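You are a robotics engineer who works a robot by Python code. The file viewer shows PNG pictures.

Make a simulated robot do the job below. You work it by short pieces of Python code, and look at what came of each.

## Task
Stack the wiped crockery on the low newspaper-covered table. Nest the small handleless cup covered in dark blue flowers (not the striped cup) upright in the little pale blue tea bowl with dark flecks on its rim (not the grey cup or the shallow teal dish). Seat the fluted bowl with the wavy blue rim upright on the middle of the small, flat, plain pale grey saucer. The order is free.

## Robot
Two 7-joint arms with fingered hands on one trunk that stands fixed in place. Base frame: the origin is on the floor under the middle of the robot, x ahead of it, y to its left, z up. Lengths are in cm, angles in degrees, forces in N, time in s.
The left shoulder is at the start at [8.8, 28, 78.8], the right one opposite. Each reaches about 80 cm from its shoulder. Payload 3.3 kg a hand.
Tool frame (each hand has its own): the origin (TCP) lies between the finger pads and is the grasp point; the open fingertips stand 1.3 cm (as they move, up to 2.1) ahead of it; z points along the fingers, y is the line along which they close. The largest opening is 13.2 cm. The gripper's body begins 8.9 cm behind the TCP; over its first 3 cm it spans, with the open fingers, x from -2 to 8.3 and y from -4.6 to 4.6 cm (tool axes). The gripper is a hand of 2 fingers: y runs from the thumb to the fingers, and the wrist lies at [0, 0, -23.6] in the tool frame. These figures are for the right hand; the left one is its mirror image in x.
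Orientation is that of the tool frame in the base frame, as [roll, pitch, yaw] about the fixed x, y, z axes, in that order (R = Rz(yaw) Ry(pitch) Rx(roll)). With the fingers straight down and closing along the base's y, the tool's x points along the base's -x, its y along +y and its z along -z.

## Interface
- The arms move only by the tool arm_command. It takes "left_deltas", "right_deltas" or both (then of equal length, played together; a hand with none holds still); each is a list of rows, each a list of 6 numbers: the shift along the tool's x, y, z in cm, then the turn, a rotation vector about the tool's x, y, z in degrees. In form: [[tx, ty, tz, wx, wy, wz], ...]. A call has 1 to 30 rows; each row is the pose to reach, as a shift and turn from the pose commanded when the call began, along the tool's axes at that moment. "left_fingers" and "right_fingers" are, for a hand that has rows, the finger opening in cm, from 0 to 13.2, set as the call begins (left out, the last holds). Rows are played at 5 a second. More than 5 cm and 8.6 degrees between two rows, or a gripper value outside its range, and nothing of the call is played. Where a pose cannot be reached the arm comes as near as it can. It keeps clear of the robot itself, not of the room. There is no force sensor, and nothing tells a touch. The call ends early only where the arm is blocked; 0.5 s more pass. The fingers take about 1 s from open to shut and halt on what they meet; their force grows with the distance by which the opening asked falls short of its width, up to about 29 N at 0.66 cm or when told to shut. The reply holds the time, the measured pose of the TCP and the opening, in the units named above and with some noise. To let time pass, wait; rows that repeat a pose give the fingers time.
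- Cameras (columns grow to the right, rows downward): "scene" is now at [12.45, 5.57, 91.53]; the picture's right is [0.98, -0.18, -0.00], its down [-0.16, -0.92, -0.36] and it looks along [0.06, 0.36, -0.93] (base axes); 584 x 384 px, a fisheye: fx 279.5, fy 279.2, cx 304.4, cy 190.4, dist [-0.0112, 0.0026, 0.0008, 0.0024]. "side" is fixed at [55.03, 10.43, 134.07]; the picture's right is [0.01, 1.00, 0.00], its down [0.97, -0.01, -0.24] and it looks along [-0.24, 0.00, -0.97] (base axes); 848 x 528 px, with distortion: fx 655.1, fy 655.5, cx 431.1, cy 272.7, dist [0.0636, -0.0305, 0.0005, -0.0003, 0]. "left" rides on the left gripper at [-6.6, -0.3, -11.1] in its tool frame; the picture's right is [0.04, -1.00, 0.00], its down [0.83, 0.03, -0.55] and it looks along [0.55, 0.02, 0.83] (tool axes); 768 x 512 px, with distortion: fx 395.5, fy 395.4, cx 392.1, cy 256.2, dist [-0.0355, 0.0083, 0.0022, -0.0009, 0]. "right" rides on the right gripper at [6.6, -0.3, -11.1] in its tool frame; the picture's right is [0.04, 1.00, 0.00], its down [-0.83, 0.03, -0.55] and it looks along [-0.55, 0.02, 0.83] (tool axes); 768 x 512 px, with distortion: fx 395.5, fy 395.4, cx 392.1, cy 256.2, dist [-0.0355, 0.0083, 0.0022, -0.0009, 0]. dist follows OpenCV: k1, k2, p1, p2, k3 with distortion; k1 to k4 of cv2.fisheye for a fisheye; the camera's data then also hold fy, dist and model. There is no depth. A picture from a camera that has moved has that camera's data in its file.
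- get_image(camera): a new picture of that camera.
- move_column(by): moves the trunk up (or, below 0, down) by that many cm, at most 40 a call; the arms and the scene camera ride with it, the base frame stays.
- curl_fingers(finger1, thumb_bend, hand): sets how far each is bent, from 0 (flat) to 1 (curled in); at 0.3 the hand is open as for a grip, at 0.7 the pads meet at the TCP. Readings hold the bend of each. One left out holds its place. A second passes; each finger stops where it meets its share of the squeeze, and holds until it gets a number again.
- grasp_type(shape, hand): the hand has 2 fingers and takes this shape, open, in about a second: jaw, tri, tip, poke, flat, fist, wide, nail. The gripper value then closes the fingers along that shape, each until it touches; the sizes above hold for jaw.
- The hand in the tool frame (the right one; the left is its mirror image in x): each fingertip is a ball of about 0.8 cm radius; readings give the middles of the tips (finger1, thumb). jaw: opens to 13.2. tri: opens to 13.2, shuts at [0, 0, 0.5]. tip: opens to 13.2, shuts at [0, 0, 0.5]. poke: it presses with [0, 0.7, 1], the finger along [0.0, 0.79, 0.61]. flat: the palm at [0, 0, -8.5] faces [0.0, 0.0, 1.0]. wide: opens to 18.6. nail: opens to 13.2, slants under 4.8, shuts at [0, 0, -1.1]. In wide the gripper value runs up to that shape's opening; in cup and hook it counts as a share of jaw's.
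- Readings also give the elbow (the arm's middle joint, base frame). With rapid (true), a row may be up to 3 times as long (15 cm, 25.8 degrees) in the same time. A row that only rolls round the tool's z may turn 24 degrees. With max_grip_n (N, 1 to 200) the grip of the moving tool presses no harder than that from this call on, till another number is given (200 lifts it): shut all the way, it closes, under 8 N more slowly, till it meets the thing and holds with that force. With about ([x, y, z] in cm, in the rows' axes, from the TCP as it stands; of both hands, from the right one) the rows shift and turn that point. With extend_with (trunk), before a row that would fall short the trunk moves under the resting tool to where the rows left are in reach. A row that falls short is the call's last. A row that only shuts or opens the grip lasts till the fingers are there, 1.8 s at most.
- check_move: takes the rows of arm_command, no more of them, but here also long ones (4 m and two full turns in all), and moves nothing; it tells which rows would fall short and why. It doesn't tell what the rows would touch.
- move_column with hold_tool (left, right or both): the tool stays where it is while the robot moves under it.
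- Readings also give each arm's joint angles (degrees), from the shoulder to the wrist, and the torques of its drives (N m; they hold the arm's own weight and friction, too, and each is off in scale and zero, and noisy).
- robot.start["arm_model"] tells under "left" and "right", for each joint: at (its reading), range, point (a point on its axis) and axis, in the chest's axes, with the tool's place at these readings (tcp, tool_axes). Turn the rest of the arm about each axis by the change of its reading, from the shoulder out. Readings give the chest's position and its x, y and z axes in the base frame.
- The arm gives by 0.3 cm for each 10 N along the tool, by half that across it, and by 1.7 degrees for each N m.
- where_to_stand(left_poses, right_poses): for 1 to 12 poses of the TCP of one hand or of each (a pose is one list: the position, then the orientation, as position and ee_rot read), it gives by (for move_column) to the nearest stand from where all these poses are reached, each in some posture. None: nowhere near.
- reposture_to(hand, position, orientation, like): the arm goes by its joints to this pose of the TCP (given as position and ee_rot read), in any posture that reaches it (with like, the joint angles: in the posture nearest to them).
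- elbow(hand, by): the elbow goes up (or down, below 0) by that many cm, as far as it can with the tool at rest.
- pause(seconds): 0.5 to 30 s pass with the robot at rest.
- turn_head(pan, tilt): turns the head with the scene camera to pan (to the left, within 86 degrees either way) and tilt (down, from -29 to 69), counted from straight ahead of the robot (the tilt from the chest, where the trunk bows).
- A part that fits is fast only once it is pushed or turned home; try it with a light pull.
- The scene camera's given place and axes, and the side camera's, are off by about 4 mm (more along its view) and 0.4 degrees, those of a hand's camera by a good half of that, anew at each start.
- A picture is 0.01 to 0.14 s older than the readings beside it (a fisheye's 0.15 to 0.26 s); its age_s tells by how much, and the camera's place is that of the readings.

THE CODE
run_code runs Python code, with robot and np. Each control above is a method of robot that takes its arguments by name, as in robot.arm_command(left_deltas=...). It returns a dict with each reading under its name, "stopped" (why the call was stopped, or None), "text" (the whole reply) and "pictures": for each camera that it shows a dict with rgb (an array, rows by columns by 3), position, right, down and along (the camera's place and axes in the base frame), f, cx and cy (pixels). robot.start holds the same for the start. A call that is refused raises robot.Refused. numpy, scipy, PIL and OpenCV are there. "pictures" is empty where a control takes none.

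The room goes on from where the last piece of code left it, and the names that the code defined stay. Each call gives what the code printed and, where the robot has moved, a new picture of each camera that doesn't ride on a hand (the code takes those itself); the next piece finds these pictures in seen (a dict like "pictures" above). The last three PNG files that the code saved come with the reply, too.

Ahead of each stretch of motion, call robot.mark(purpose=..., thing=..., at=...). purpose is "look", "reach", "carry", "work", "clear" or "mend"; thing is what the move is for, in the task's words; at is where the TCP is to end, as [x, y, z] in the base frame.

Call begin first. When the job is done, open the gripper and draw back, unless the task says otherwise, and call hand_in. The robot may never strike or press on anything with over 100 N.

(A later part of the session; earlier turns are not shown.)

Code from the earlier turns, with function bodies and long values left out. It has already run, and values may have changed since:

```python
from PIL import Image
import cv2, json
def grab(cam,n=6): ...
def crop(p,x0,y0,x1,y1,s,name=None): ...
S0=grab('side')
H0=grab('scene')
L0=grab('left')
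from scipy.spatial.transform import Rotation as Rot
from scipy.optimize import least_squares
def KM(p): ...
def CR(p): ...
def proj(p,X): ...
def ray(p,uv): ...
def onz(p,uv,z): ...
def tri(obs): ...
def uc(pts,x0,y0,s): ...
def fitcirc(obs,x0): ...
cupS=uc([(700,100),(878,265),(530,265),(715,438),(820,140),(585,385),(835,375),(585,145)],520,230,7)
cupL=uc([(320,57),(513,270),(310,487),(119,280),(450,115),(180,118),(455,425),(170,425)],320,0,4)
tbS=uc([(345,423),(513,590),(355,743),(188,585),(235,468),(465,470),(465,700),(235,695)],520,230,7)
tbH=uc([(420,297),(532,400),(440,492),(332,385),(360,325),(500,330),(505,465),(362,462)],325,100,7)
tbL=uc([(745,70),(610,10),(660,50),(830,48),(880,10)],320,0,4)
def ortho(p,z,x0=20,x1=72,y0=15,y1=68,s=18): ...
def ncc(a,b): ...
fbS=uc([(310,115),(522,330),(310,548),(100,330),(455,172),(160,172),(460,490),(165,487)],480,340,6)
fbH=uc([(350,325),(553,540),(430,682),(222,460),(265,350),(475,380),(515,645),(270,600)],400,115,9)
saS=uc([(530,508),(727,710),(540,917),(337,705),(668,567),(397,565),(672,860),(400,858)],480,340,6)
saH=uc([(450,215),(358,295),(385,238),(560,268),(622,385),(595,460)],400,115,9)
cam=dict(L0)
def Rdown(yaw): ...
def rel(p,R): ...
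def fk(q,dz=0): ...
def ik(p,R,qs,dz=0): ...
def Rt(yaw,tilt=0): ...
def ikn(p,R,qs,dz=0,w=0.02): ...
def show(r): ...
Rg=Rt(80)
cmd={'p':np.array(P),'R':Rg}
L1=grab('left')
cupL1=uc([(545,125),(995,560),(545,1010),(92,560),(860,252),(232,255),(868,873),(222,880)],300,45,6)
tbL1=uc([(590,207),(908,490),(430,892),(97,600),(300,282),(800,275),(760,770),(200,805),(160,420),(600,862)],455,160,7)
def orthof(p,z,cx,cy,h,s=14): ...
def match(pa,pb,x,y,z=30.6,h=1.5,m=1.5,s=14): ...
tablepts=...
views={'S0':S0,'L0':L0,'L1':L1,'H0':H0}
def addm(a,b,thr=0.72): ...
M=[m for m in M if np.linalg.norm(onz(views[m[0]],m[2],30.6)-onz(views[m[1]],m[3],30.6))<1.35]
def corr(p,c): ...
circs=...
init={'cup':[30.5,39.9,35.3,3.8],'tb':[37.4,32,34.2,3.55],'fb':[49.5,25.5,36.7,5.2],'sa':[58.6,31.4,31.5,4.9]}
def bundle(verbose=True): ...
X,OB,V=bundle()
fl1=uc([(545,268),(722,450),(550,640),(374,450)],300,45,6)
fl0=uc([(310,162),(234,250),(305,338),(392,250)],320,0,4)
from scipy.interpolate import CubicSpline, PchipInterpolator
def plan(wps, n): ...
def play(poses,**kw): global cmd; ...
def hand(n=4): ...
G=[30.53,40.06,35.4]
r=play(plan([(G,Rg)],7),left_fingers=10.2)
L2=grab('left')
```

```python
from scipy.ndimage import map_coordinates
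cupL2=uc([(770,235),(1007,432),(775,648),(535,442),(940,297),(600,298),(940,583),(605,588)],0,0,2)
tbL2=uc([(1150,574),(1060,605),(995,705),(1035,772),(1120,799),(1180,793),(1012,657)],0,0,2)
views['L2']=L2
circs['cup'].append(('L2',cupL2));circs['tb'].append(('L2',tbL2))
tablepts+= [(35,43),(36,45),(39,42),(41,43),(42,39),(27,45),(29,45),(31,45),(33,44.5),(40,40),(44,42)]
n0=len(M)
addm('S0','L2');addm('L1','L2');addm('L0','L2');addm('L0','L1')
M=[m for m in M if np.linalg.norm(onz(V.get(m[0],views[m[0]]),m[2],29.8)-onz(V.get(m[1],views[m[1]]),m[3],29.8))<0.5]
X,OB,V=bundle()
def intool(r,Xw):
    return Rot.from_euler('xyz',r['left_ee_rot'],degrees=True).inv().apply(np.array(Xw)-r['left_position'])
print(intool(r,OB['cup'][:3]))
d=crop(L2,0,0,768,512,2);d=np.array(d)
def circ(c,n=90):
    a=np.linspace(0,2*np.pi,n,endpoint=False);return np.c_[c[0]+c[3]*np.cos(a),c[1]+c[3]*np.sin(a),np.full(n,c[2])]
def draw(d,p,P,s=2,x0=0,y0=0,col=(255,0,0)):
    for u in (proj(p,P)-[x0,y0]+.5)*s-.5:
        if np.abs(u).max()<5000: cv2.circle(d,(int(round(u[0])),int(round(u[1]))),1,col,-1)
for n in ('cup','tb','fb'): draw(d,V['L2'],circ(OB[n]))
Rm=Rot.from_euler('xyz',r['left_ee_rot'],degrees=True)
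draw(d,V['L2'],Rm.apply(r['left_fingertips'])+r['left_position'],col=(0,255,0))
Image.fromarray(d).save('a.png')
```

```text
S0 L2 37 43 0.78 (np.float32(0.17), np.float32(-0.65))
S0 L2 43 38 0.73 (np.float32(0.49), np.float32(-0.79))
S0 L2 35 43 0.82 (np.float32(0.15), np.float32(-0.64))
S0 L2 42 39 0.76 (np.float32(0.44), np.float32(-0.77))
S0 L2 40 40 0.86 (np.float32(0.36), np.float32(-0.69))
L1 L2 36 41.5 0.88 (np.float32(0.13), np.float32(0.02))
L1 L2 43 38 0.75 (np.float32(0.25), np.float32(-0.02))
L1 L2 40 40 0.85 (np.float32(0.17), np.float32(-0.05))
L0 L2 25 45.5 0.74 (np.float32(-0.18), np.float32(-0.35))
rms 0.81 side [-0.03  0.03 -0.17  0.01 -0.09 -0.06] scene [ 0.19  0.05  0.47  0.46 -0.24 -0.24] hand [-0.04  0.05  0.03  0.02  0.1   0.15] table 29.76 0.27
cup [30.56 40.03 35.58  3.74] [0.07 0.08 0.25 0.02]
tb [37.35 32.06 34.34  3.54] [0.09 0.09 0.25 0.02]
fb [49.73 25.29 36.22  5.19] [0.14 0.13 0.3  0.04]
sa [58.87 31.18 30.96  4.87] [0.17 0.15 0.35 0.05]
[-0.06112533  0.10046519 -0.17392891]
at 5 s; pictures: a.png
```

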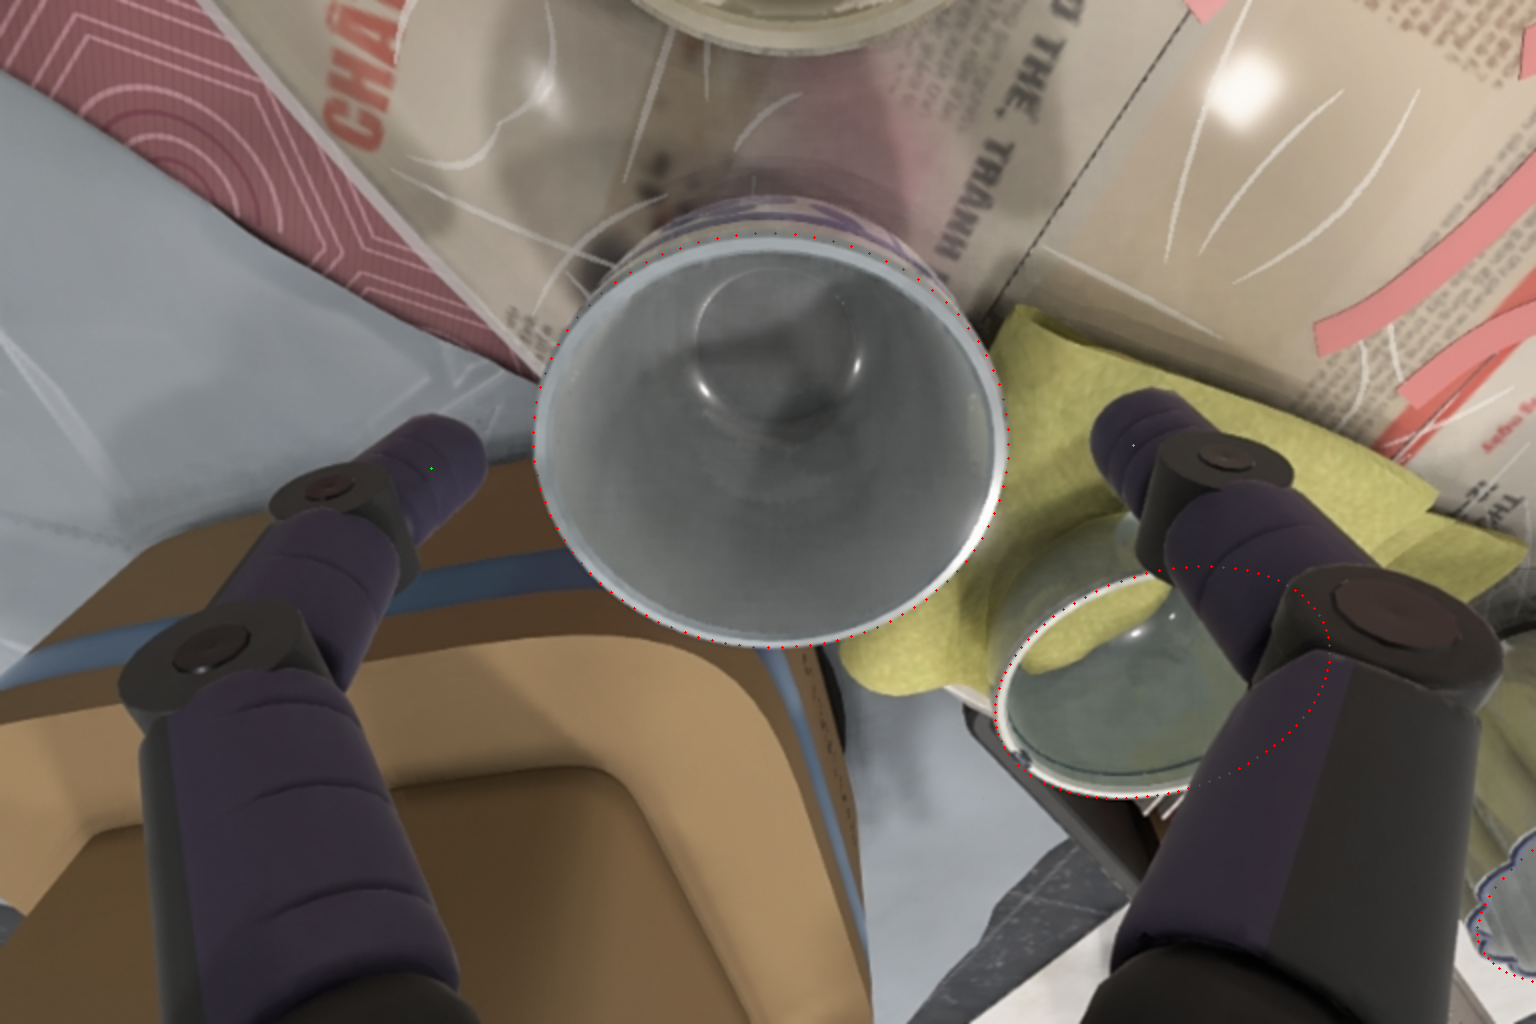

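```python
G=[30.47,40.12,34.8]
robot.mark(purpose='reach',thing='small handleless cup covered in dark blue flowers',at=G)
r=play(plan([(G,Rg)],2),left_fingers=9.0);show(r)
r=play([(cmd['p'],cmd['R'])],left_fingers=0,max_grip_n=8);show(r);rG=r
L3=hand();crop(L3,0,0,768,512,2,'a.png')
```

```text
stopped None
time 5.7
left_position [30.56, 40.05, 34.93]
left_ee_rot [179.9, -0.1, -100.1]
left_gripper_width 7.98
left_fingertips [[0.03, 4.19, 0.6], [0.02, -4.79, 0.48]]
left_joint angles [92.6, 70.6, -108.4, 119.6, -62.1, -20.8, -55.5]
left_joint torques [8.87, 2.89, 4.04, 2.67, 0.06, -0.18, 0.03]
chest position [6.98, 0.02, 79.86]
stopped None
time 6.8
left_position [30.54, 40.06, 34.93]
left_ee_rot [179.8, -0.1, -100.1]
left_gripper_width 6.58
left_fingertips [[0.03, 3.67, 0.47], [0.02, -4.65, 0.51]]
left_joint angles [92.6, 70.6, -108.4, 119.6, -62.1, -20.8, -55.4]
left_joint torques [9.36, 1.79, 4.11, 2.32, 0.1, -0.19, 0.04]
chest position [6.98, 0.03, 79.86]
at 7 s; pictures: scene, side, a.png
```

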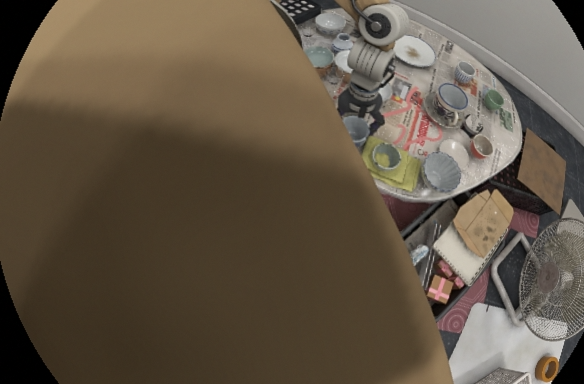

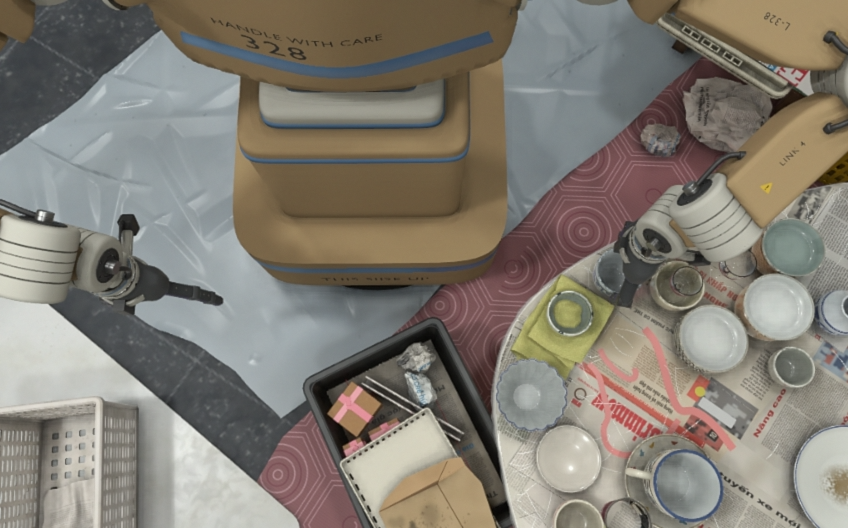

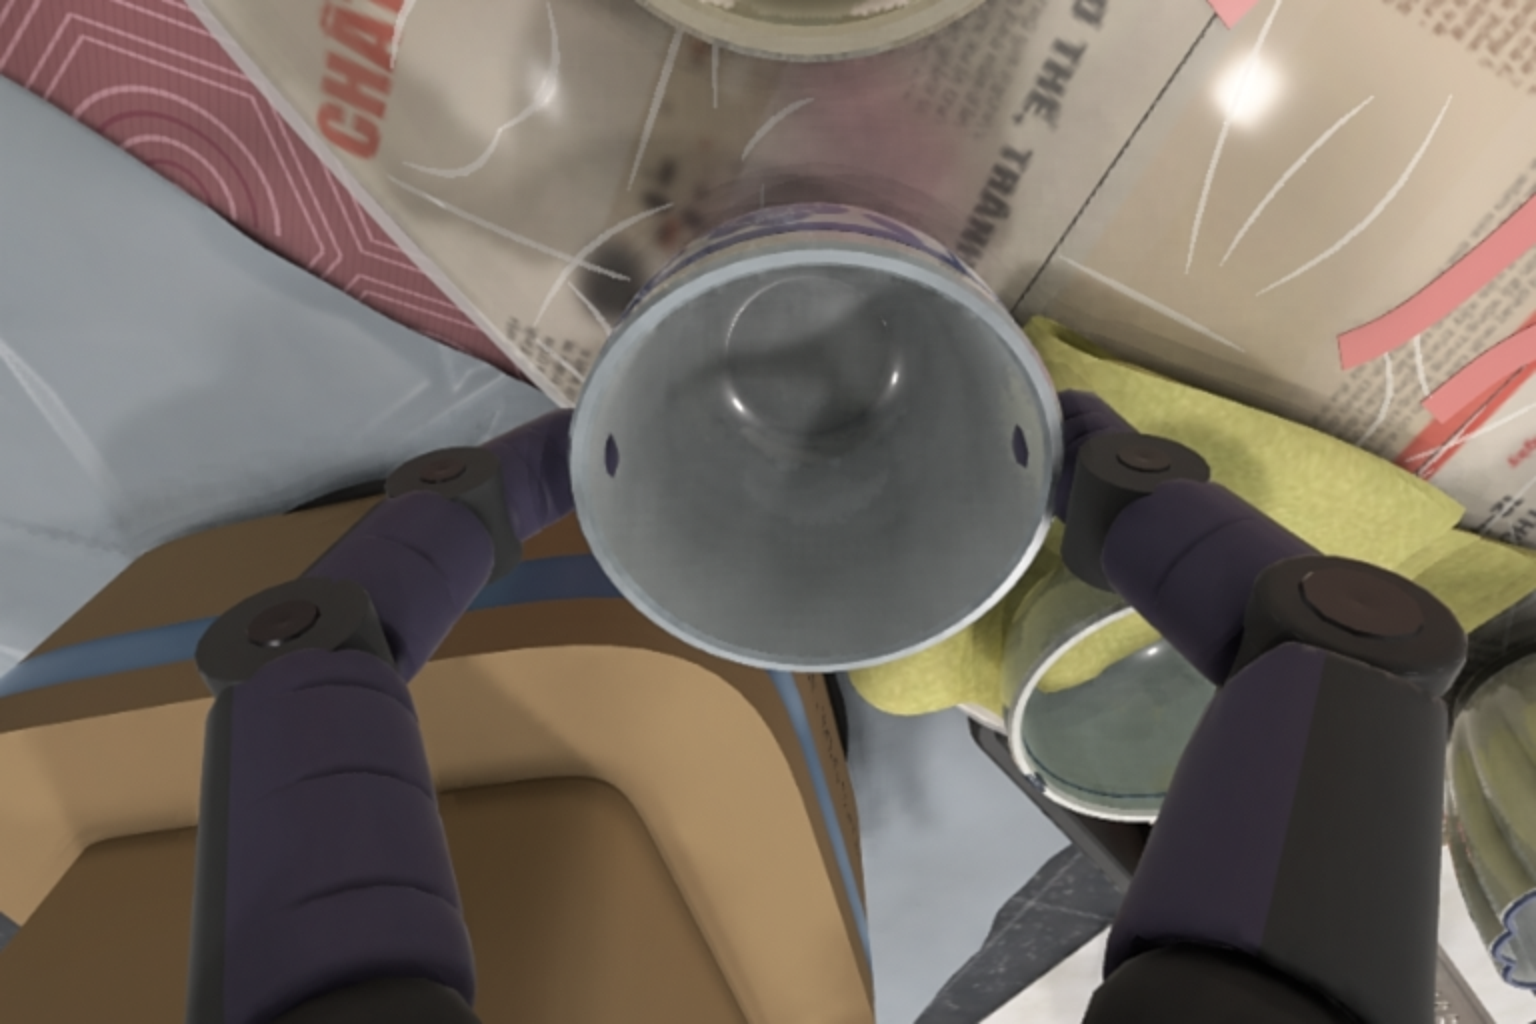

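```python
def fitpose(obs,rad,x0):
    # circle of known radius, free centre and tilt
    def f(x):
        n=np.array([x[3],x[4],1.]);n/=np.linalg.norm(n);out=[]
        for p,uv in obs:
            d=ray(p,uv);t=((x[:3]-p['position'])@n)/(d@n);Pp=p['position']+d*t[:,None]
            out.append(np.linalg.norm(Pp-x[:3],axis=1)-rad)
        return np.r_[np.concatenate(out),0.05*x[3:5]]
    rr=least_squares(f,np.r_[x0,0,0]);return rr.x[:3].round(2),np.degrees(np.arctan(rr.x[3:5])).round(1),np.abs(rr.fun).max().round(3)
cupL3=uc([(815,247),(1062,450),(818,672),(570,460),(990,312),(640,312),(990,607),(645,610)],0,0,2)
c3=fitpose([(L3,cupL3)],3.74,[30.5,40,35.5]);print(c3,intool(rG,c3[0]))
off=np.array([-0.03,-0.5,0])
T=np.r_[OB['tb'][:2],40.6]-Rg.apply(off)+[-0.08,0.07,0];print(T)
robot.mark(purpose='carry',thing='small handleless cup covered in dark blue flowers',at=list(map(float,T)))
p0=cmd['p']
r=play(plan([(p0+[0,0,2.5],Rg),(p0+[1.0,-1.2,5.6],Rg),((p0+T)/2*[1,1,0]+[0,0,41.4],Rg),(T,Rg)],14));show(r);rC=r
L4=hand();S4=corr(grab('side'),X[:6]);H4=corr(grab('scene'),X[6:12])
crop(L4,0,0,768,512,2,'a.png');crop(H4,350,95,430,185,12,'b.png');crop(S4,530,255,640,355,10,'c.png')
```

```text
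(array([31.05, 40.01, 35.43]), array([-1.4,  1.1]), np.float64(0.023)) [-0.03933915 -0.50911628 -0.50184963]
[36.76811436 32.18492046 40.6       ]
stopped None
time 9.9
left_position [36.84, 32.25, 40.52]
left_ee_rot [179.8, -0.1, -100.1]
left_gripper_width 6.45
left_fingertips [[0.03, 3.67, 0.47], [0.02, -4.65, 0.43]]
left_joint angles [109.2, 51.5, -111.5, 119.7, -71.2, -10.2, -33.6]
left_joint torques [12.96, 0.05, 4.63, 1.92, 0.06, -0.21, 0.05]
chest position [7.02, 0.23, 79.78]
at 10 s; pictures: scene, side, a.png, b.png, c.png
```

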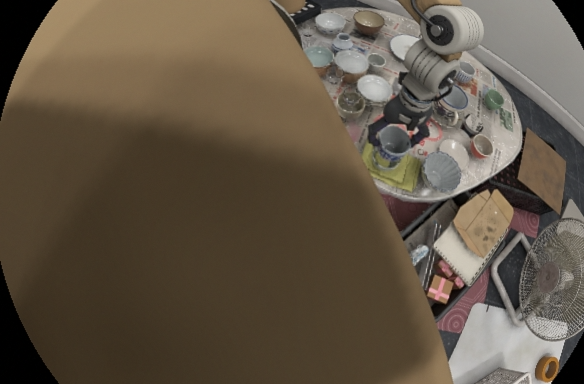

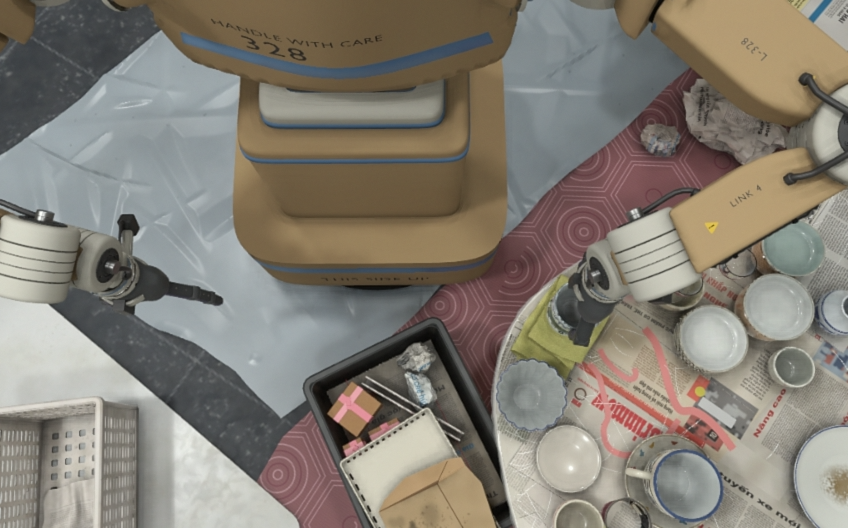

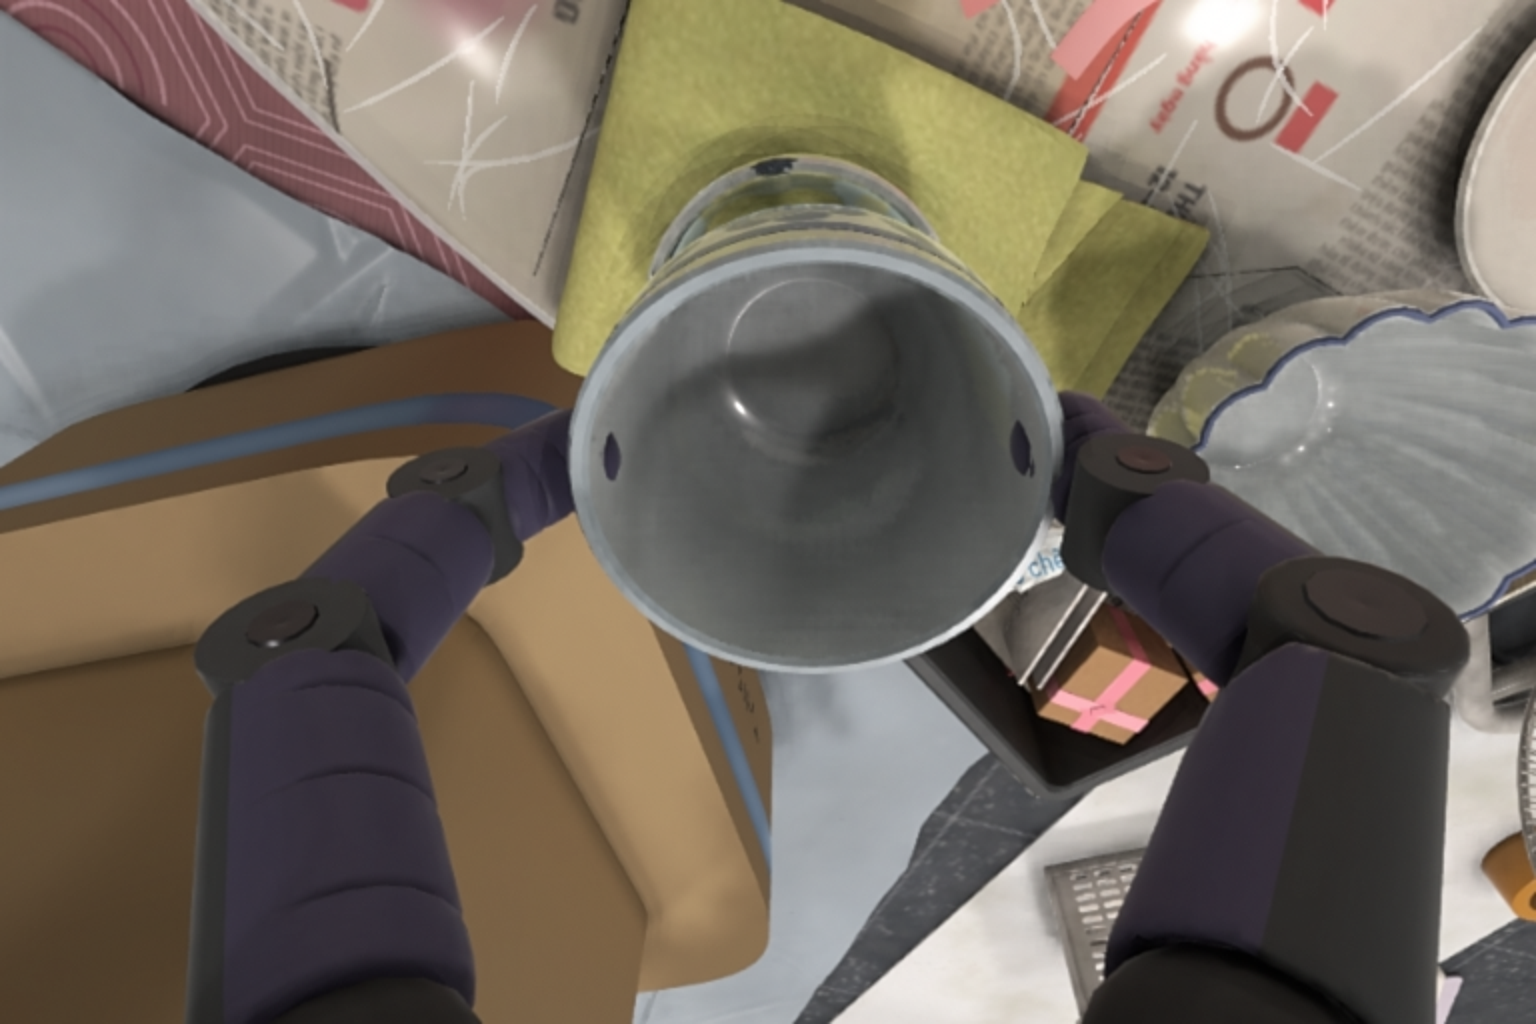

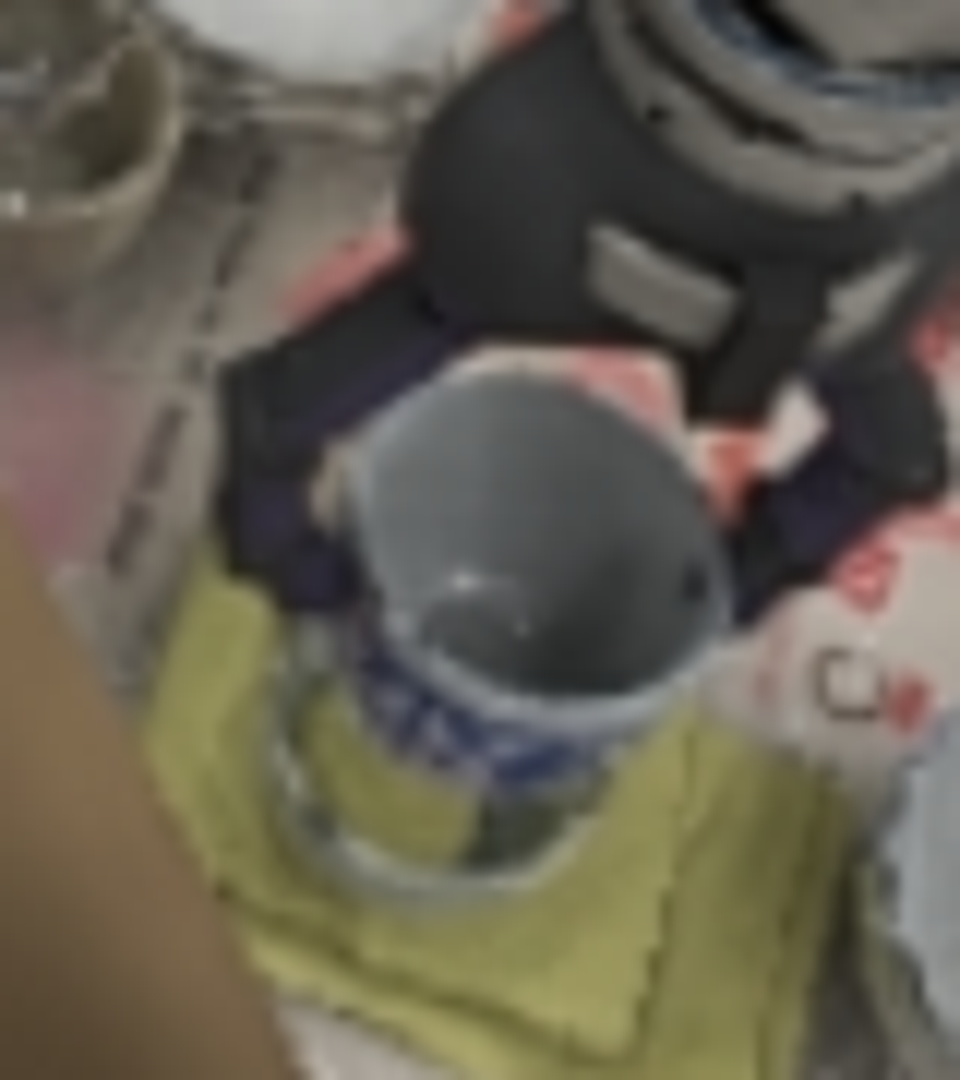

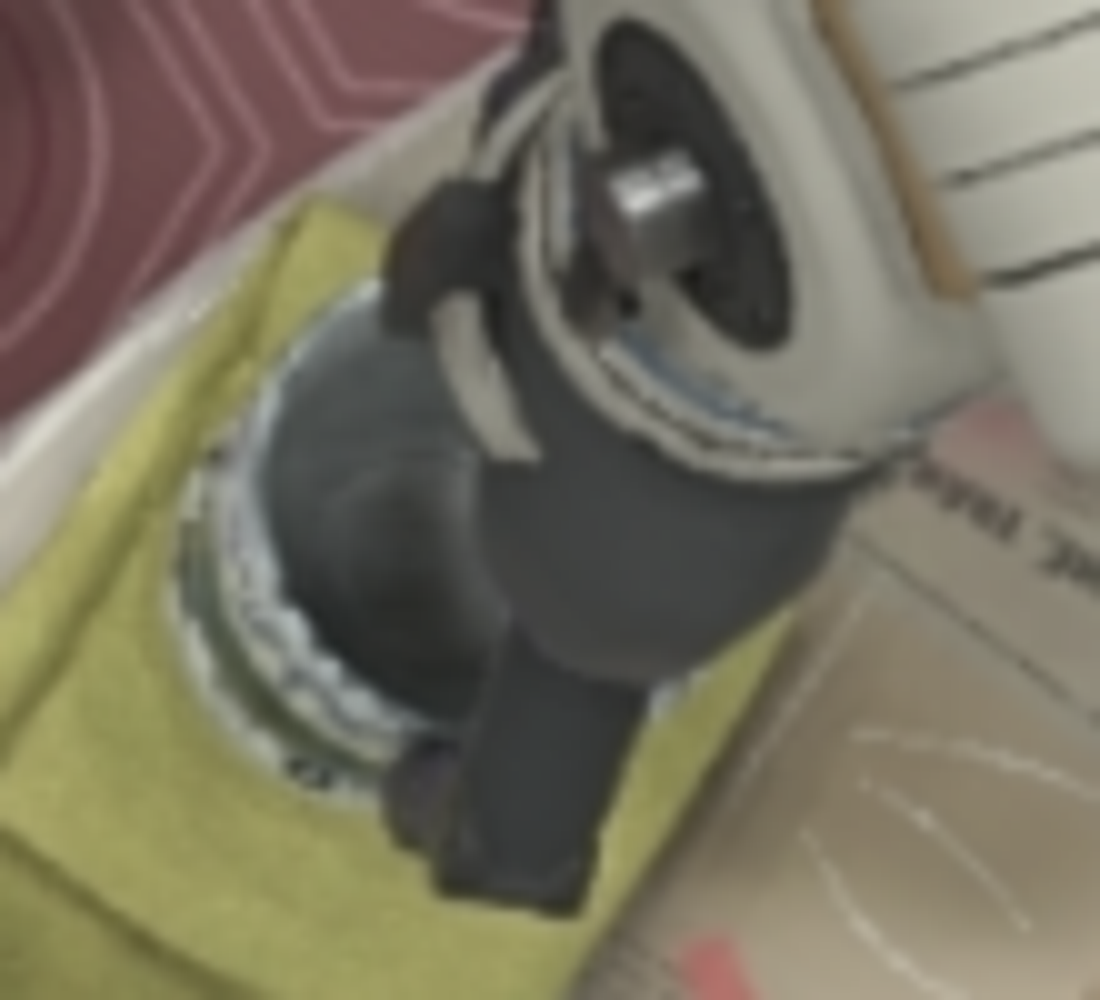

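```python
cupL4=uc([(815,247),(1062,450),(818,673),(570,460),(990,312),(640,312),(990,608),(645,611)],0,0,2)
c4=fitpose([(L4,cupL4)],3.74,[37.3,32,41]);print(c4,intool(rC,c4[0]))
tbL4=uc([(790,154),(715,178),(668,228),(650,272),(860,170),(910,200),(935,235)],0,0,2)
print('tb from L4',least_squares(lambda x:np.linalg.norm(onz(L4,tbL4,OB['tb'][2])[:,:2]-x,axis=1)-OB['tb'][3],[37,32]).x)
cc=c4[0]
for dz in np.arange(0,6,0.5):
    def rm(p,uv,c): return np.linalg.norm(onz(p,uv,c[2]-dz)[:,:2]-c[:2],axis=1).min().round(2)
    print(dz,rm(V['L1'],uc([(545,90),(700,120),(400,115)],300,45,6),OB['cup']),rm(V['L2'],uc([(780,196),(690,213),(860,213),(630,255),(920,255)],0,0,2),OB['cup']),
      rm(H4,uc([(375,725),(440,775),(520,797),(590,785),(350,670)],350,95,12),cc),rm(S4,uc([(215,540),(245,640),(300,715),(370,760)],530,255,10),cc))
tbin=uc([(590,232),(875,490),(430,872),(127,600),(310,305),(785,295)],455,160,7)
print('tb inner r',np.linalg.norm(onz(V['L1'],tbin,OB['tb'][2])[:,:2]-OB['tb'][:2],axis=1).round(2))
d=np.array(crop(H4,350,95,430,185,12));draw(d,H4,circ(np.r_[cc,3.74]),12,350,95);draw(d,H4,circ(OB['tb']),12,350,95,(0,255,255));Image.fromarray(d).save('b.png')
d=np.array(crop(S4,530,255,640,355,10));draw(d,S4,circ(np.r_[cc,3.74]),10,530,255);draw(d,S4,circ(OB['tb']),10,530,255,(0,255,255));Image.fromarray(d).save('c.png')
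d=np.array(crop(L4,280,50,560,350,4));draw(d,L4,circ(np.r_[cc,3.74]),4,280,50);draw(d,L4,circ(OB['tb']),4,280,50,(0,255,255));Image.fromarray(d).save('a.png')
```

```text
(array([37.32, 32.14, 41.35]), array([-1.4,  1.4]), np.float64(0.021)) [ 0.02556791 -0.48895178 -0.83166847]
tb from L4 [37.20547295 32.35064856]
0.0 3.96 3.92 4.78 4.24
0.5 3.91 3.85 4.5 4.14
1.0 3.86 3.79 4.22 4.03
1.5 3.8 3.73 3.95 3.93
2.0 3.75 3.68 3.68 3.83
2.5 3.69 3.64 3.43 3.73
3.0 3.63 3.6 3.19 3.63
3.5 3.57 3.49 2.96 3.51
4.0 3.51 3.39 2.75 3.38
4.5 3.44 3.29 2.56 3.26
5.0 3.38 3.19 2.29 3.14
5.5 3.32 3.08 1.99 3.02
tb inner r [3.3  3.25 3.29 3.26 3.33 3.34]
at 10 s; pictures: b.png, c.png, a.png
```

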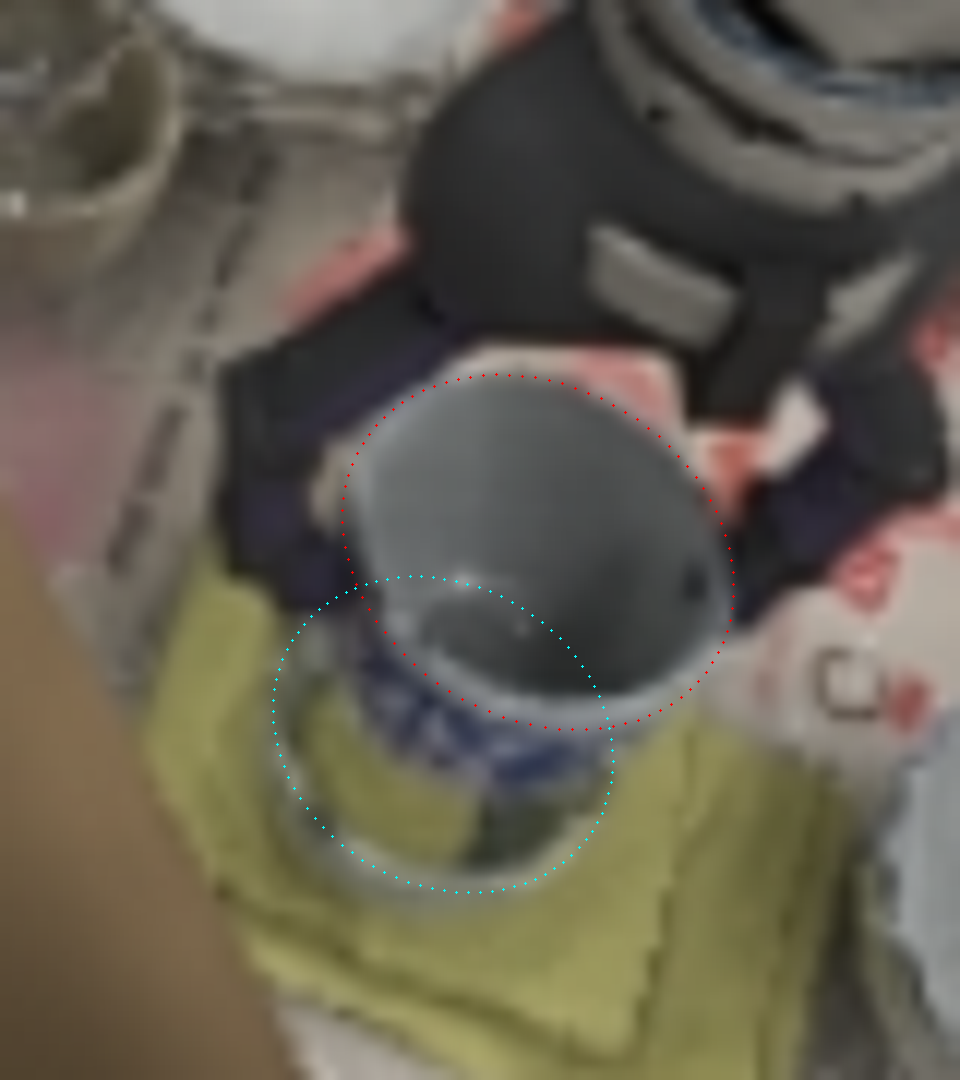

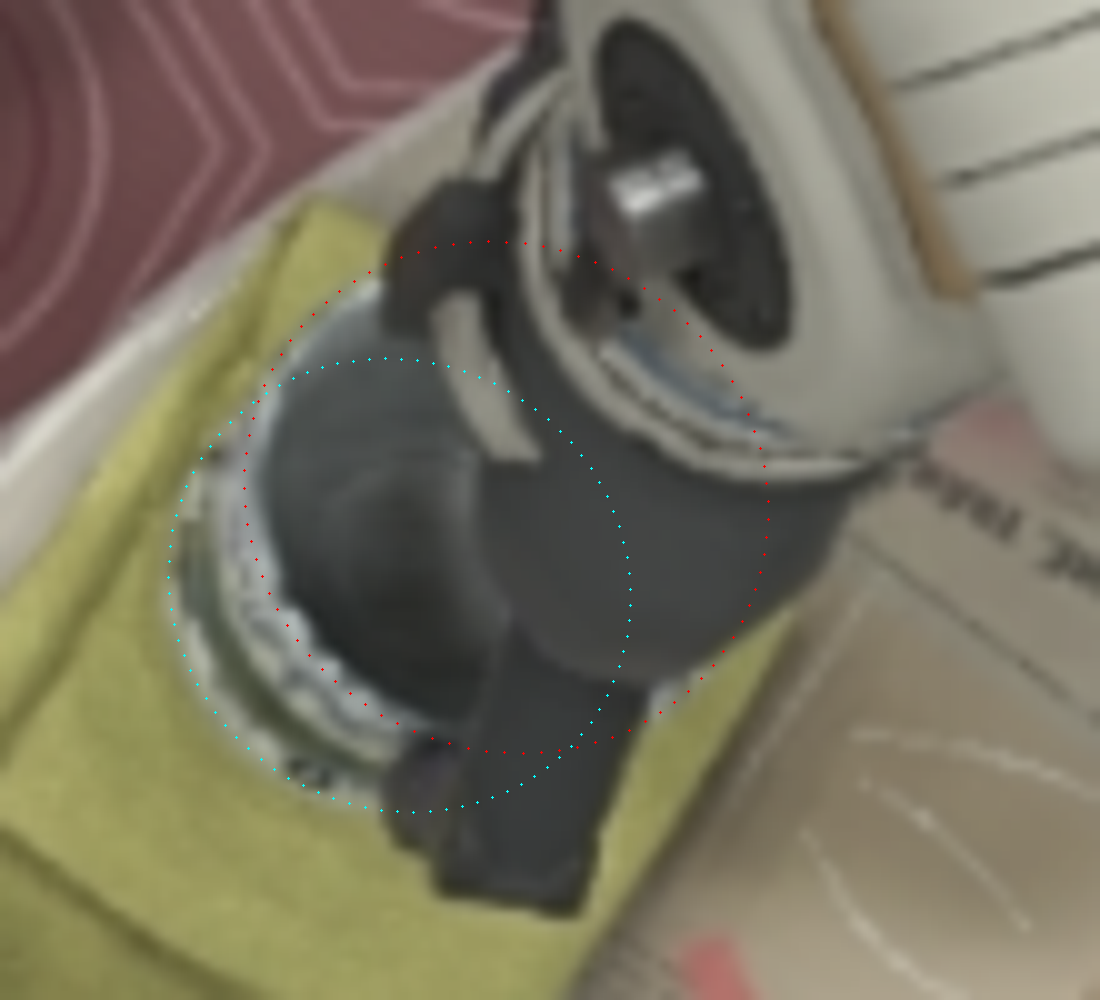

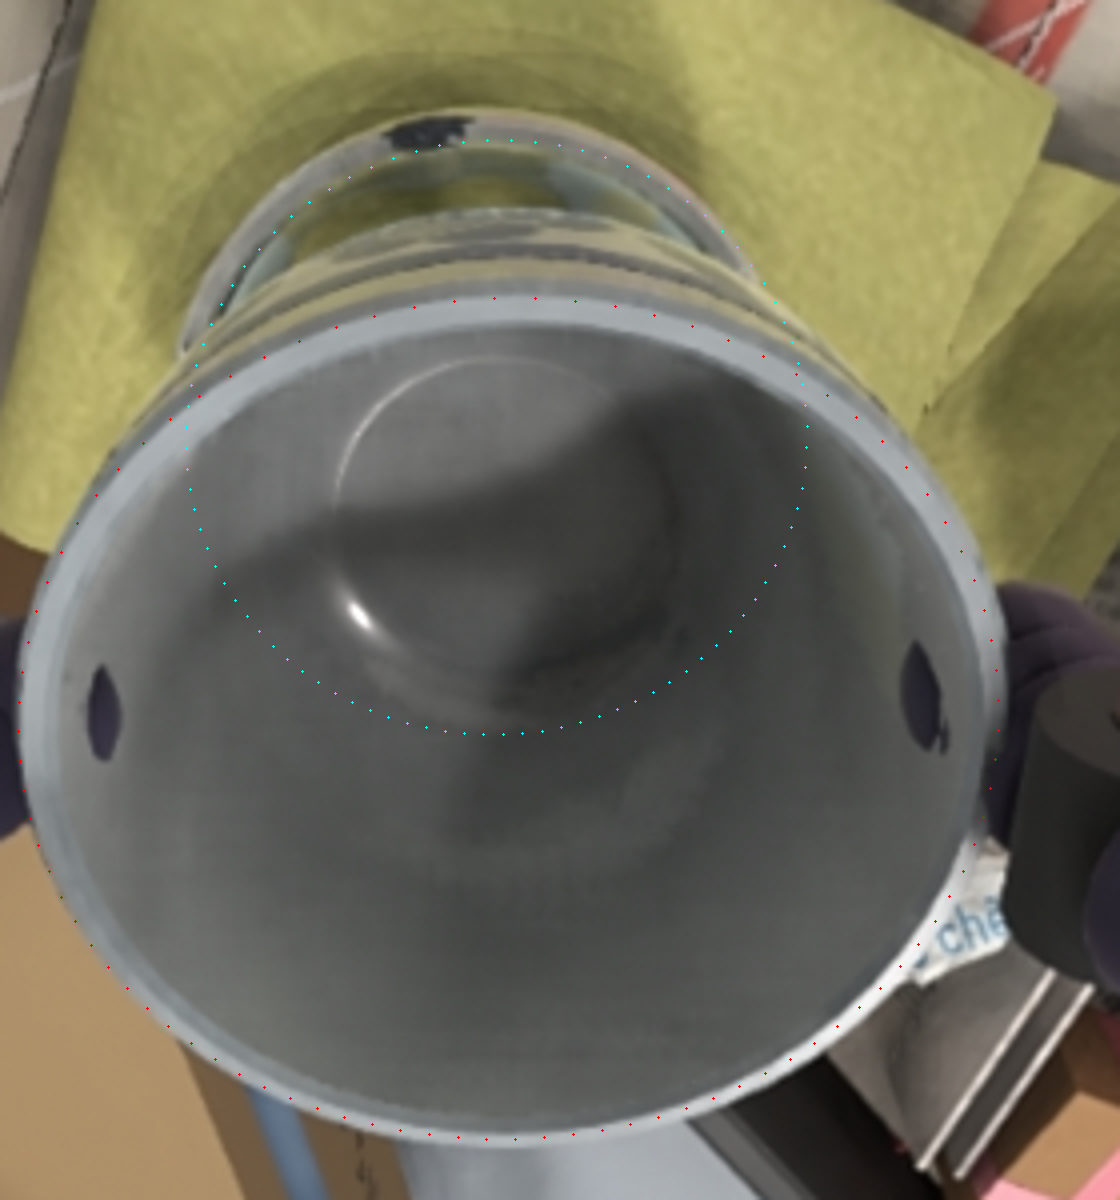

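```python
raw=grab('left',6);views['L4']=raw
def tcp_of(p):
    # tool pose from raw hand-camera pose
    Ct=CR(cam);Rw=CR(p).T@Ct
    return p['position']-Rw@cam['position'],Rot.from_matrix(Rw).as_euler('xyz',degrees=True)
for k in ('L1','L2','L4'): print(k,tcp_of(views[k]))
for i in range(3): print(tcp_of(robot.get_image(camera='left')['pictures']['left']))
tablepts+=[(48,33.5),(48.5,34.5),(49,32),(47,34),(46,34),(45,36),(30,38.5),(29,40),(30,40),(47.5,31.5),(51,33)]
addm('S0','L4');addm('L1','L4');
M=[m for m in M if np.linalg.norm(onz(V.get(m[0],views[m[0]]),m[2],29.8)-onz(V.get(m[1],views[m[1]]),m[3],29.8))<0.6]
circs['tb'].append(('L4',tbL4))
fbL4=uc([(1197,440),(1225,400),(1300,345),(1385,309),(1470,301),(1520,316),(1510,577),(1480,607)],0,0,2)
saL4=uc([(1530,45),(1485,110),(1457,190),(1460,250),(1485,298)],0,0,2)
circs['fb'].append(('L4',fbL4));circs['sa'].append(('L4',saL4))
X,OB,V=bundle()
print(X[35:].reshape(-1,6).round(2))
for k,uv in circs['tb']:
    Pp=onz(V[k],uv,OB['tb'][2])[:,:2]-OB['tb'][:2]
    print(k,[(int(np.degrees(np.arctan2(a[1],a[0]))),round(float(np.hypot(*a)),2)) for a in Pp])
print(fitpose([(V[k],uv) for k,uv in circs['tb'] if k[0]=='L'],OB['tb'][3],OB['tb'][:3]))
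print('cup now',fitpose([(V['L4'],cupL4)],OB['cup'][3],[37.3,32,41]))
```

```text
L1 (array([30.73044025, 39.8607064 , 43.91303921]), array([ 1.79825105e+02,  6.88962382e-02, -9.99731855e+01]))
L2 (array([30.75519122, 39.84192575, 35.3070539 ]), array([ 1.79795641e+02,  3.54960530e-02, -1.00227144e+02]))
L4 (array([36.90939258, 32.19993873, 40.56628884]), array([ 1.79733858e+02,  4.53844248e-02, -9.99985792e+01]))
(array([36.90939258, 32.19993873, 40.56628884]), array([ 1.79733858e+02,  4.53844248e-02, -9.99985792e+01]))
(array([36.90939258, 32.19993873, 40.56628884]), array([ 1.79733858e+02,  4.53844248e-02, -9.99985792e+01]))
(array([36.90939258, 32.19993873, 40.56628884]), array([ 1.79733858e+02,  4.53844248e-02, -9.99985792e+01]))
S0 L4 46 35 0.8 (np.float32(0.37), np.float32(-0.59))
S0 L4 49 33.5 0.92 (np.float32(0.32), np.float32(-0.79))
S0 L4 48 33.5 0.92 (np.float32(0.29), np.float32(-0.78))
S0 L4 48.5 34.5 0.88 (np.float32(0.31), np.float32(-0.78))
S0 L4 47 34 0.83 (np.float32(0.27), np.float32(-0.75))
S0 L4 51 33 0.78 (np.float32(0.36), np.float32(-0.75))
L1 L4 46 35 0.88 (np.float32(-0.03), np.float32(0.09))
L1 L4 49 33.5 0.95 (np.float32(-0.01), np.float32(0.07))
L1 L4 48 33.5 0.94 (np.float32(-0.02), np.float32(0.08))
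L1 L4 48.5 34.5 0.9 (np.float32(-0.01), np.float32(0.08))
L1 L4 49 32 0.86 (np.float32(-0.0), np.float32(0.06))
L1 L4 47 34 0.87 (np.float32(-0.02), np.float32(0.08))
L1 L4 46 34 0.76 (np.float32(-0.04), np.float32(0.04))
rms 0.88 side [ 0.1   0.03  0.15 -0.02 -0.09 -0.03] scene [ 0.17  0.04  0.77  0.36 -0.27 -0.26] hand [-0.06  0.14  0.07 -0.01  0.06  0.14] table 29.9 0.31
cup [30.51 40.04 35.69  3.72] [0.07 0.08 0.29 0.02]
tb [37.26 32.13 34.47  3.52] [0.08 0.09 0.29 0.02]
fb [49.61 25.42 36.14  5.17] [0.13 0.12 0.29 0.04]
sa [58.74 31.28 31.06  4.82] [0.17 0.13 0.32 0.04]
[[-0.01 -0.02  0.03 -0.01  0.01  0.01]
 [-0.06  0.02 -0.02  0.02  0.02 -0.01]
 [-0.   -0.05 -0.05 -0.04  0.    0.02]
 [ 0.07  0.09  0.04  0.03 -0.02 -0.  ]]
S0 [(178, 3.57), (86, 3.54), (-2, 3.55), (-89, 3.56), (-137, 3.51), (132, 3.64), (41, 3.5), (-47, 3.64)]
L0 [(-178, 3.5), (135, 3.5), (154, 3.48), (-153, 3.56), (-137, 3.55)]
L1 [(75, 3.49), (2, 3.52), (-102, 3.51), (172, 3.5), (115, 3.53), (43, 3.51), (-48, 3.5), (-144, 3.39), (141, 3.49), (-75, 3.51)]
H0 [(80, 3.57), (-16, 3.52), (-104, 3.89), (169, 3.59), (124, 3.33), (30, 3.61), (-63, 3.56), (-145, 4.03)]
L2 [(94, 3.47), (123, 3.66), (172, 3.52), (-143, 3.38), (-102, 3.55), (-79, 3.62), (148, 3.55)]
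L4 [(81, 3.62), (107, 3.62), (130, 3.56), (147, 3.52), (58, 3.51), (38, 3.53), (22, 3.48)]
(array([37.26, 32.15, 34.48]), array([-1.5,  0.1]), np.float64(0.095))
cup now (array([37.34, 31.97, 41.44]), array([-1.5,  1.4]), np.float64(0.021))
at 10 s; pictures: none, as the robot has not moved
```

```python
def shift(pa,pb,box):
    x0,y0,x1,y1=box;g=lambda p:cv2.cvtColor(p['rgb'],cv2.COLOR_RGB2GRAY).astype(np.float32)
    m=20;rr=cv2.matchTemplate(g(pb)[y0-m:y1+m,x0-m:x1+m],g(pa)[y0:y1,x0:x1],cv2.TM_CCOEFF_NORMED);_,v,_,l=cv2.minMaxLoc(rr)
    return round(v,2),l[0]-m,l[1]-m
T2=cmd['p']+[-0.10,0.2,0];T2[2]=37.2
robot.mark(purpose='carry',thing='small handleless cup covered in dark blue flowers',at=list(map(float,T2)))
r=play(plan([(T2+[0,0,2.0],Rg),(T2,Rg)],7));show(r)
L5=hand();H5=corr(grab('scene'),X[6:12]);S5=corr(grab('side'),X[:6])
print(shift(L4,L5,(370,115,450,140)),shift(L4,L5,(370,315,450,333)),tcp_of(grab('left',1)))
crop(L5,0,0,768,512,2,'a.png');crop(H5,350,105,430,185,12,'b.png');crop(S5,530,265,630,355,10,'c.png')
```

```text
stopped None
time 11.8
left_position [36.82, 32.38, 37.34]
left_ee_rot [179.9, -0.1, -100.1]
left_gripper_width 6.44
left_fingertips [[0.03, 3.67, 0.47], [0.02, -4.65, 0.43]]
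left_joint angles [103.9, 50.8, -112.7, 115.4, -66.8, -14.1, -37.8]
left_joint torques [11.42, 0.03, 3.86, 1.32, -0.03, -0.22, 0.03]
chest position [7.0, 0.22, 79.79]
(0.97, 1, 1) (0.96, -1, 2) (array([36.9803361 , 32.24336159, 37.14863609]), array([ 1.79849912e+02,  1.89984341e-02, -1.00090323e+02]))
at 12 s; pictures: scene, side, a.png, b.png, c.png
```

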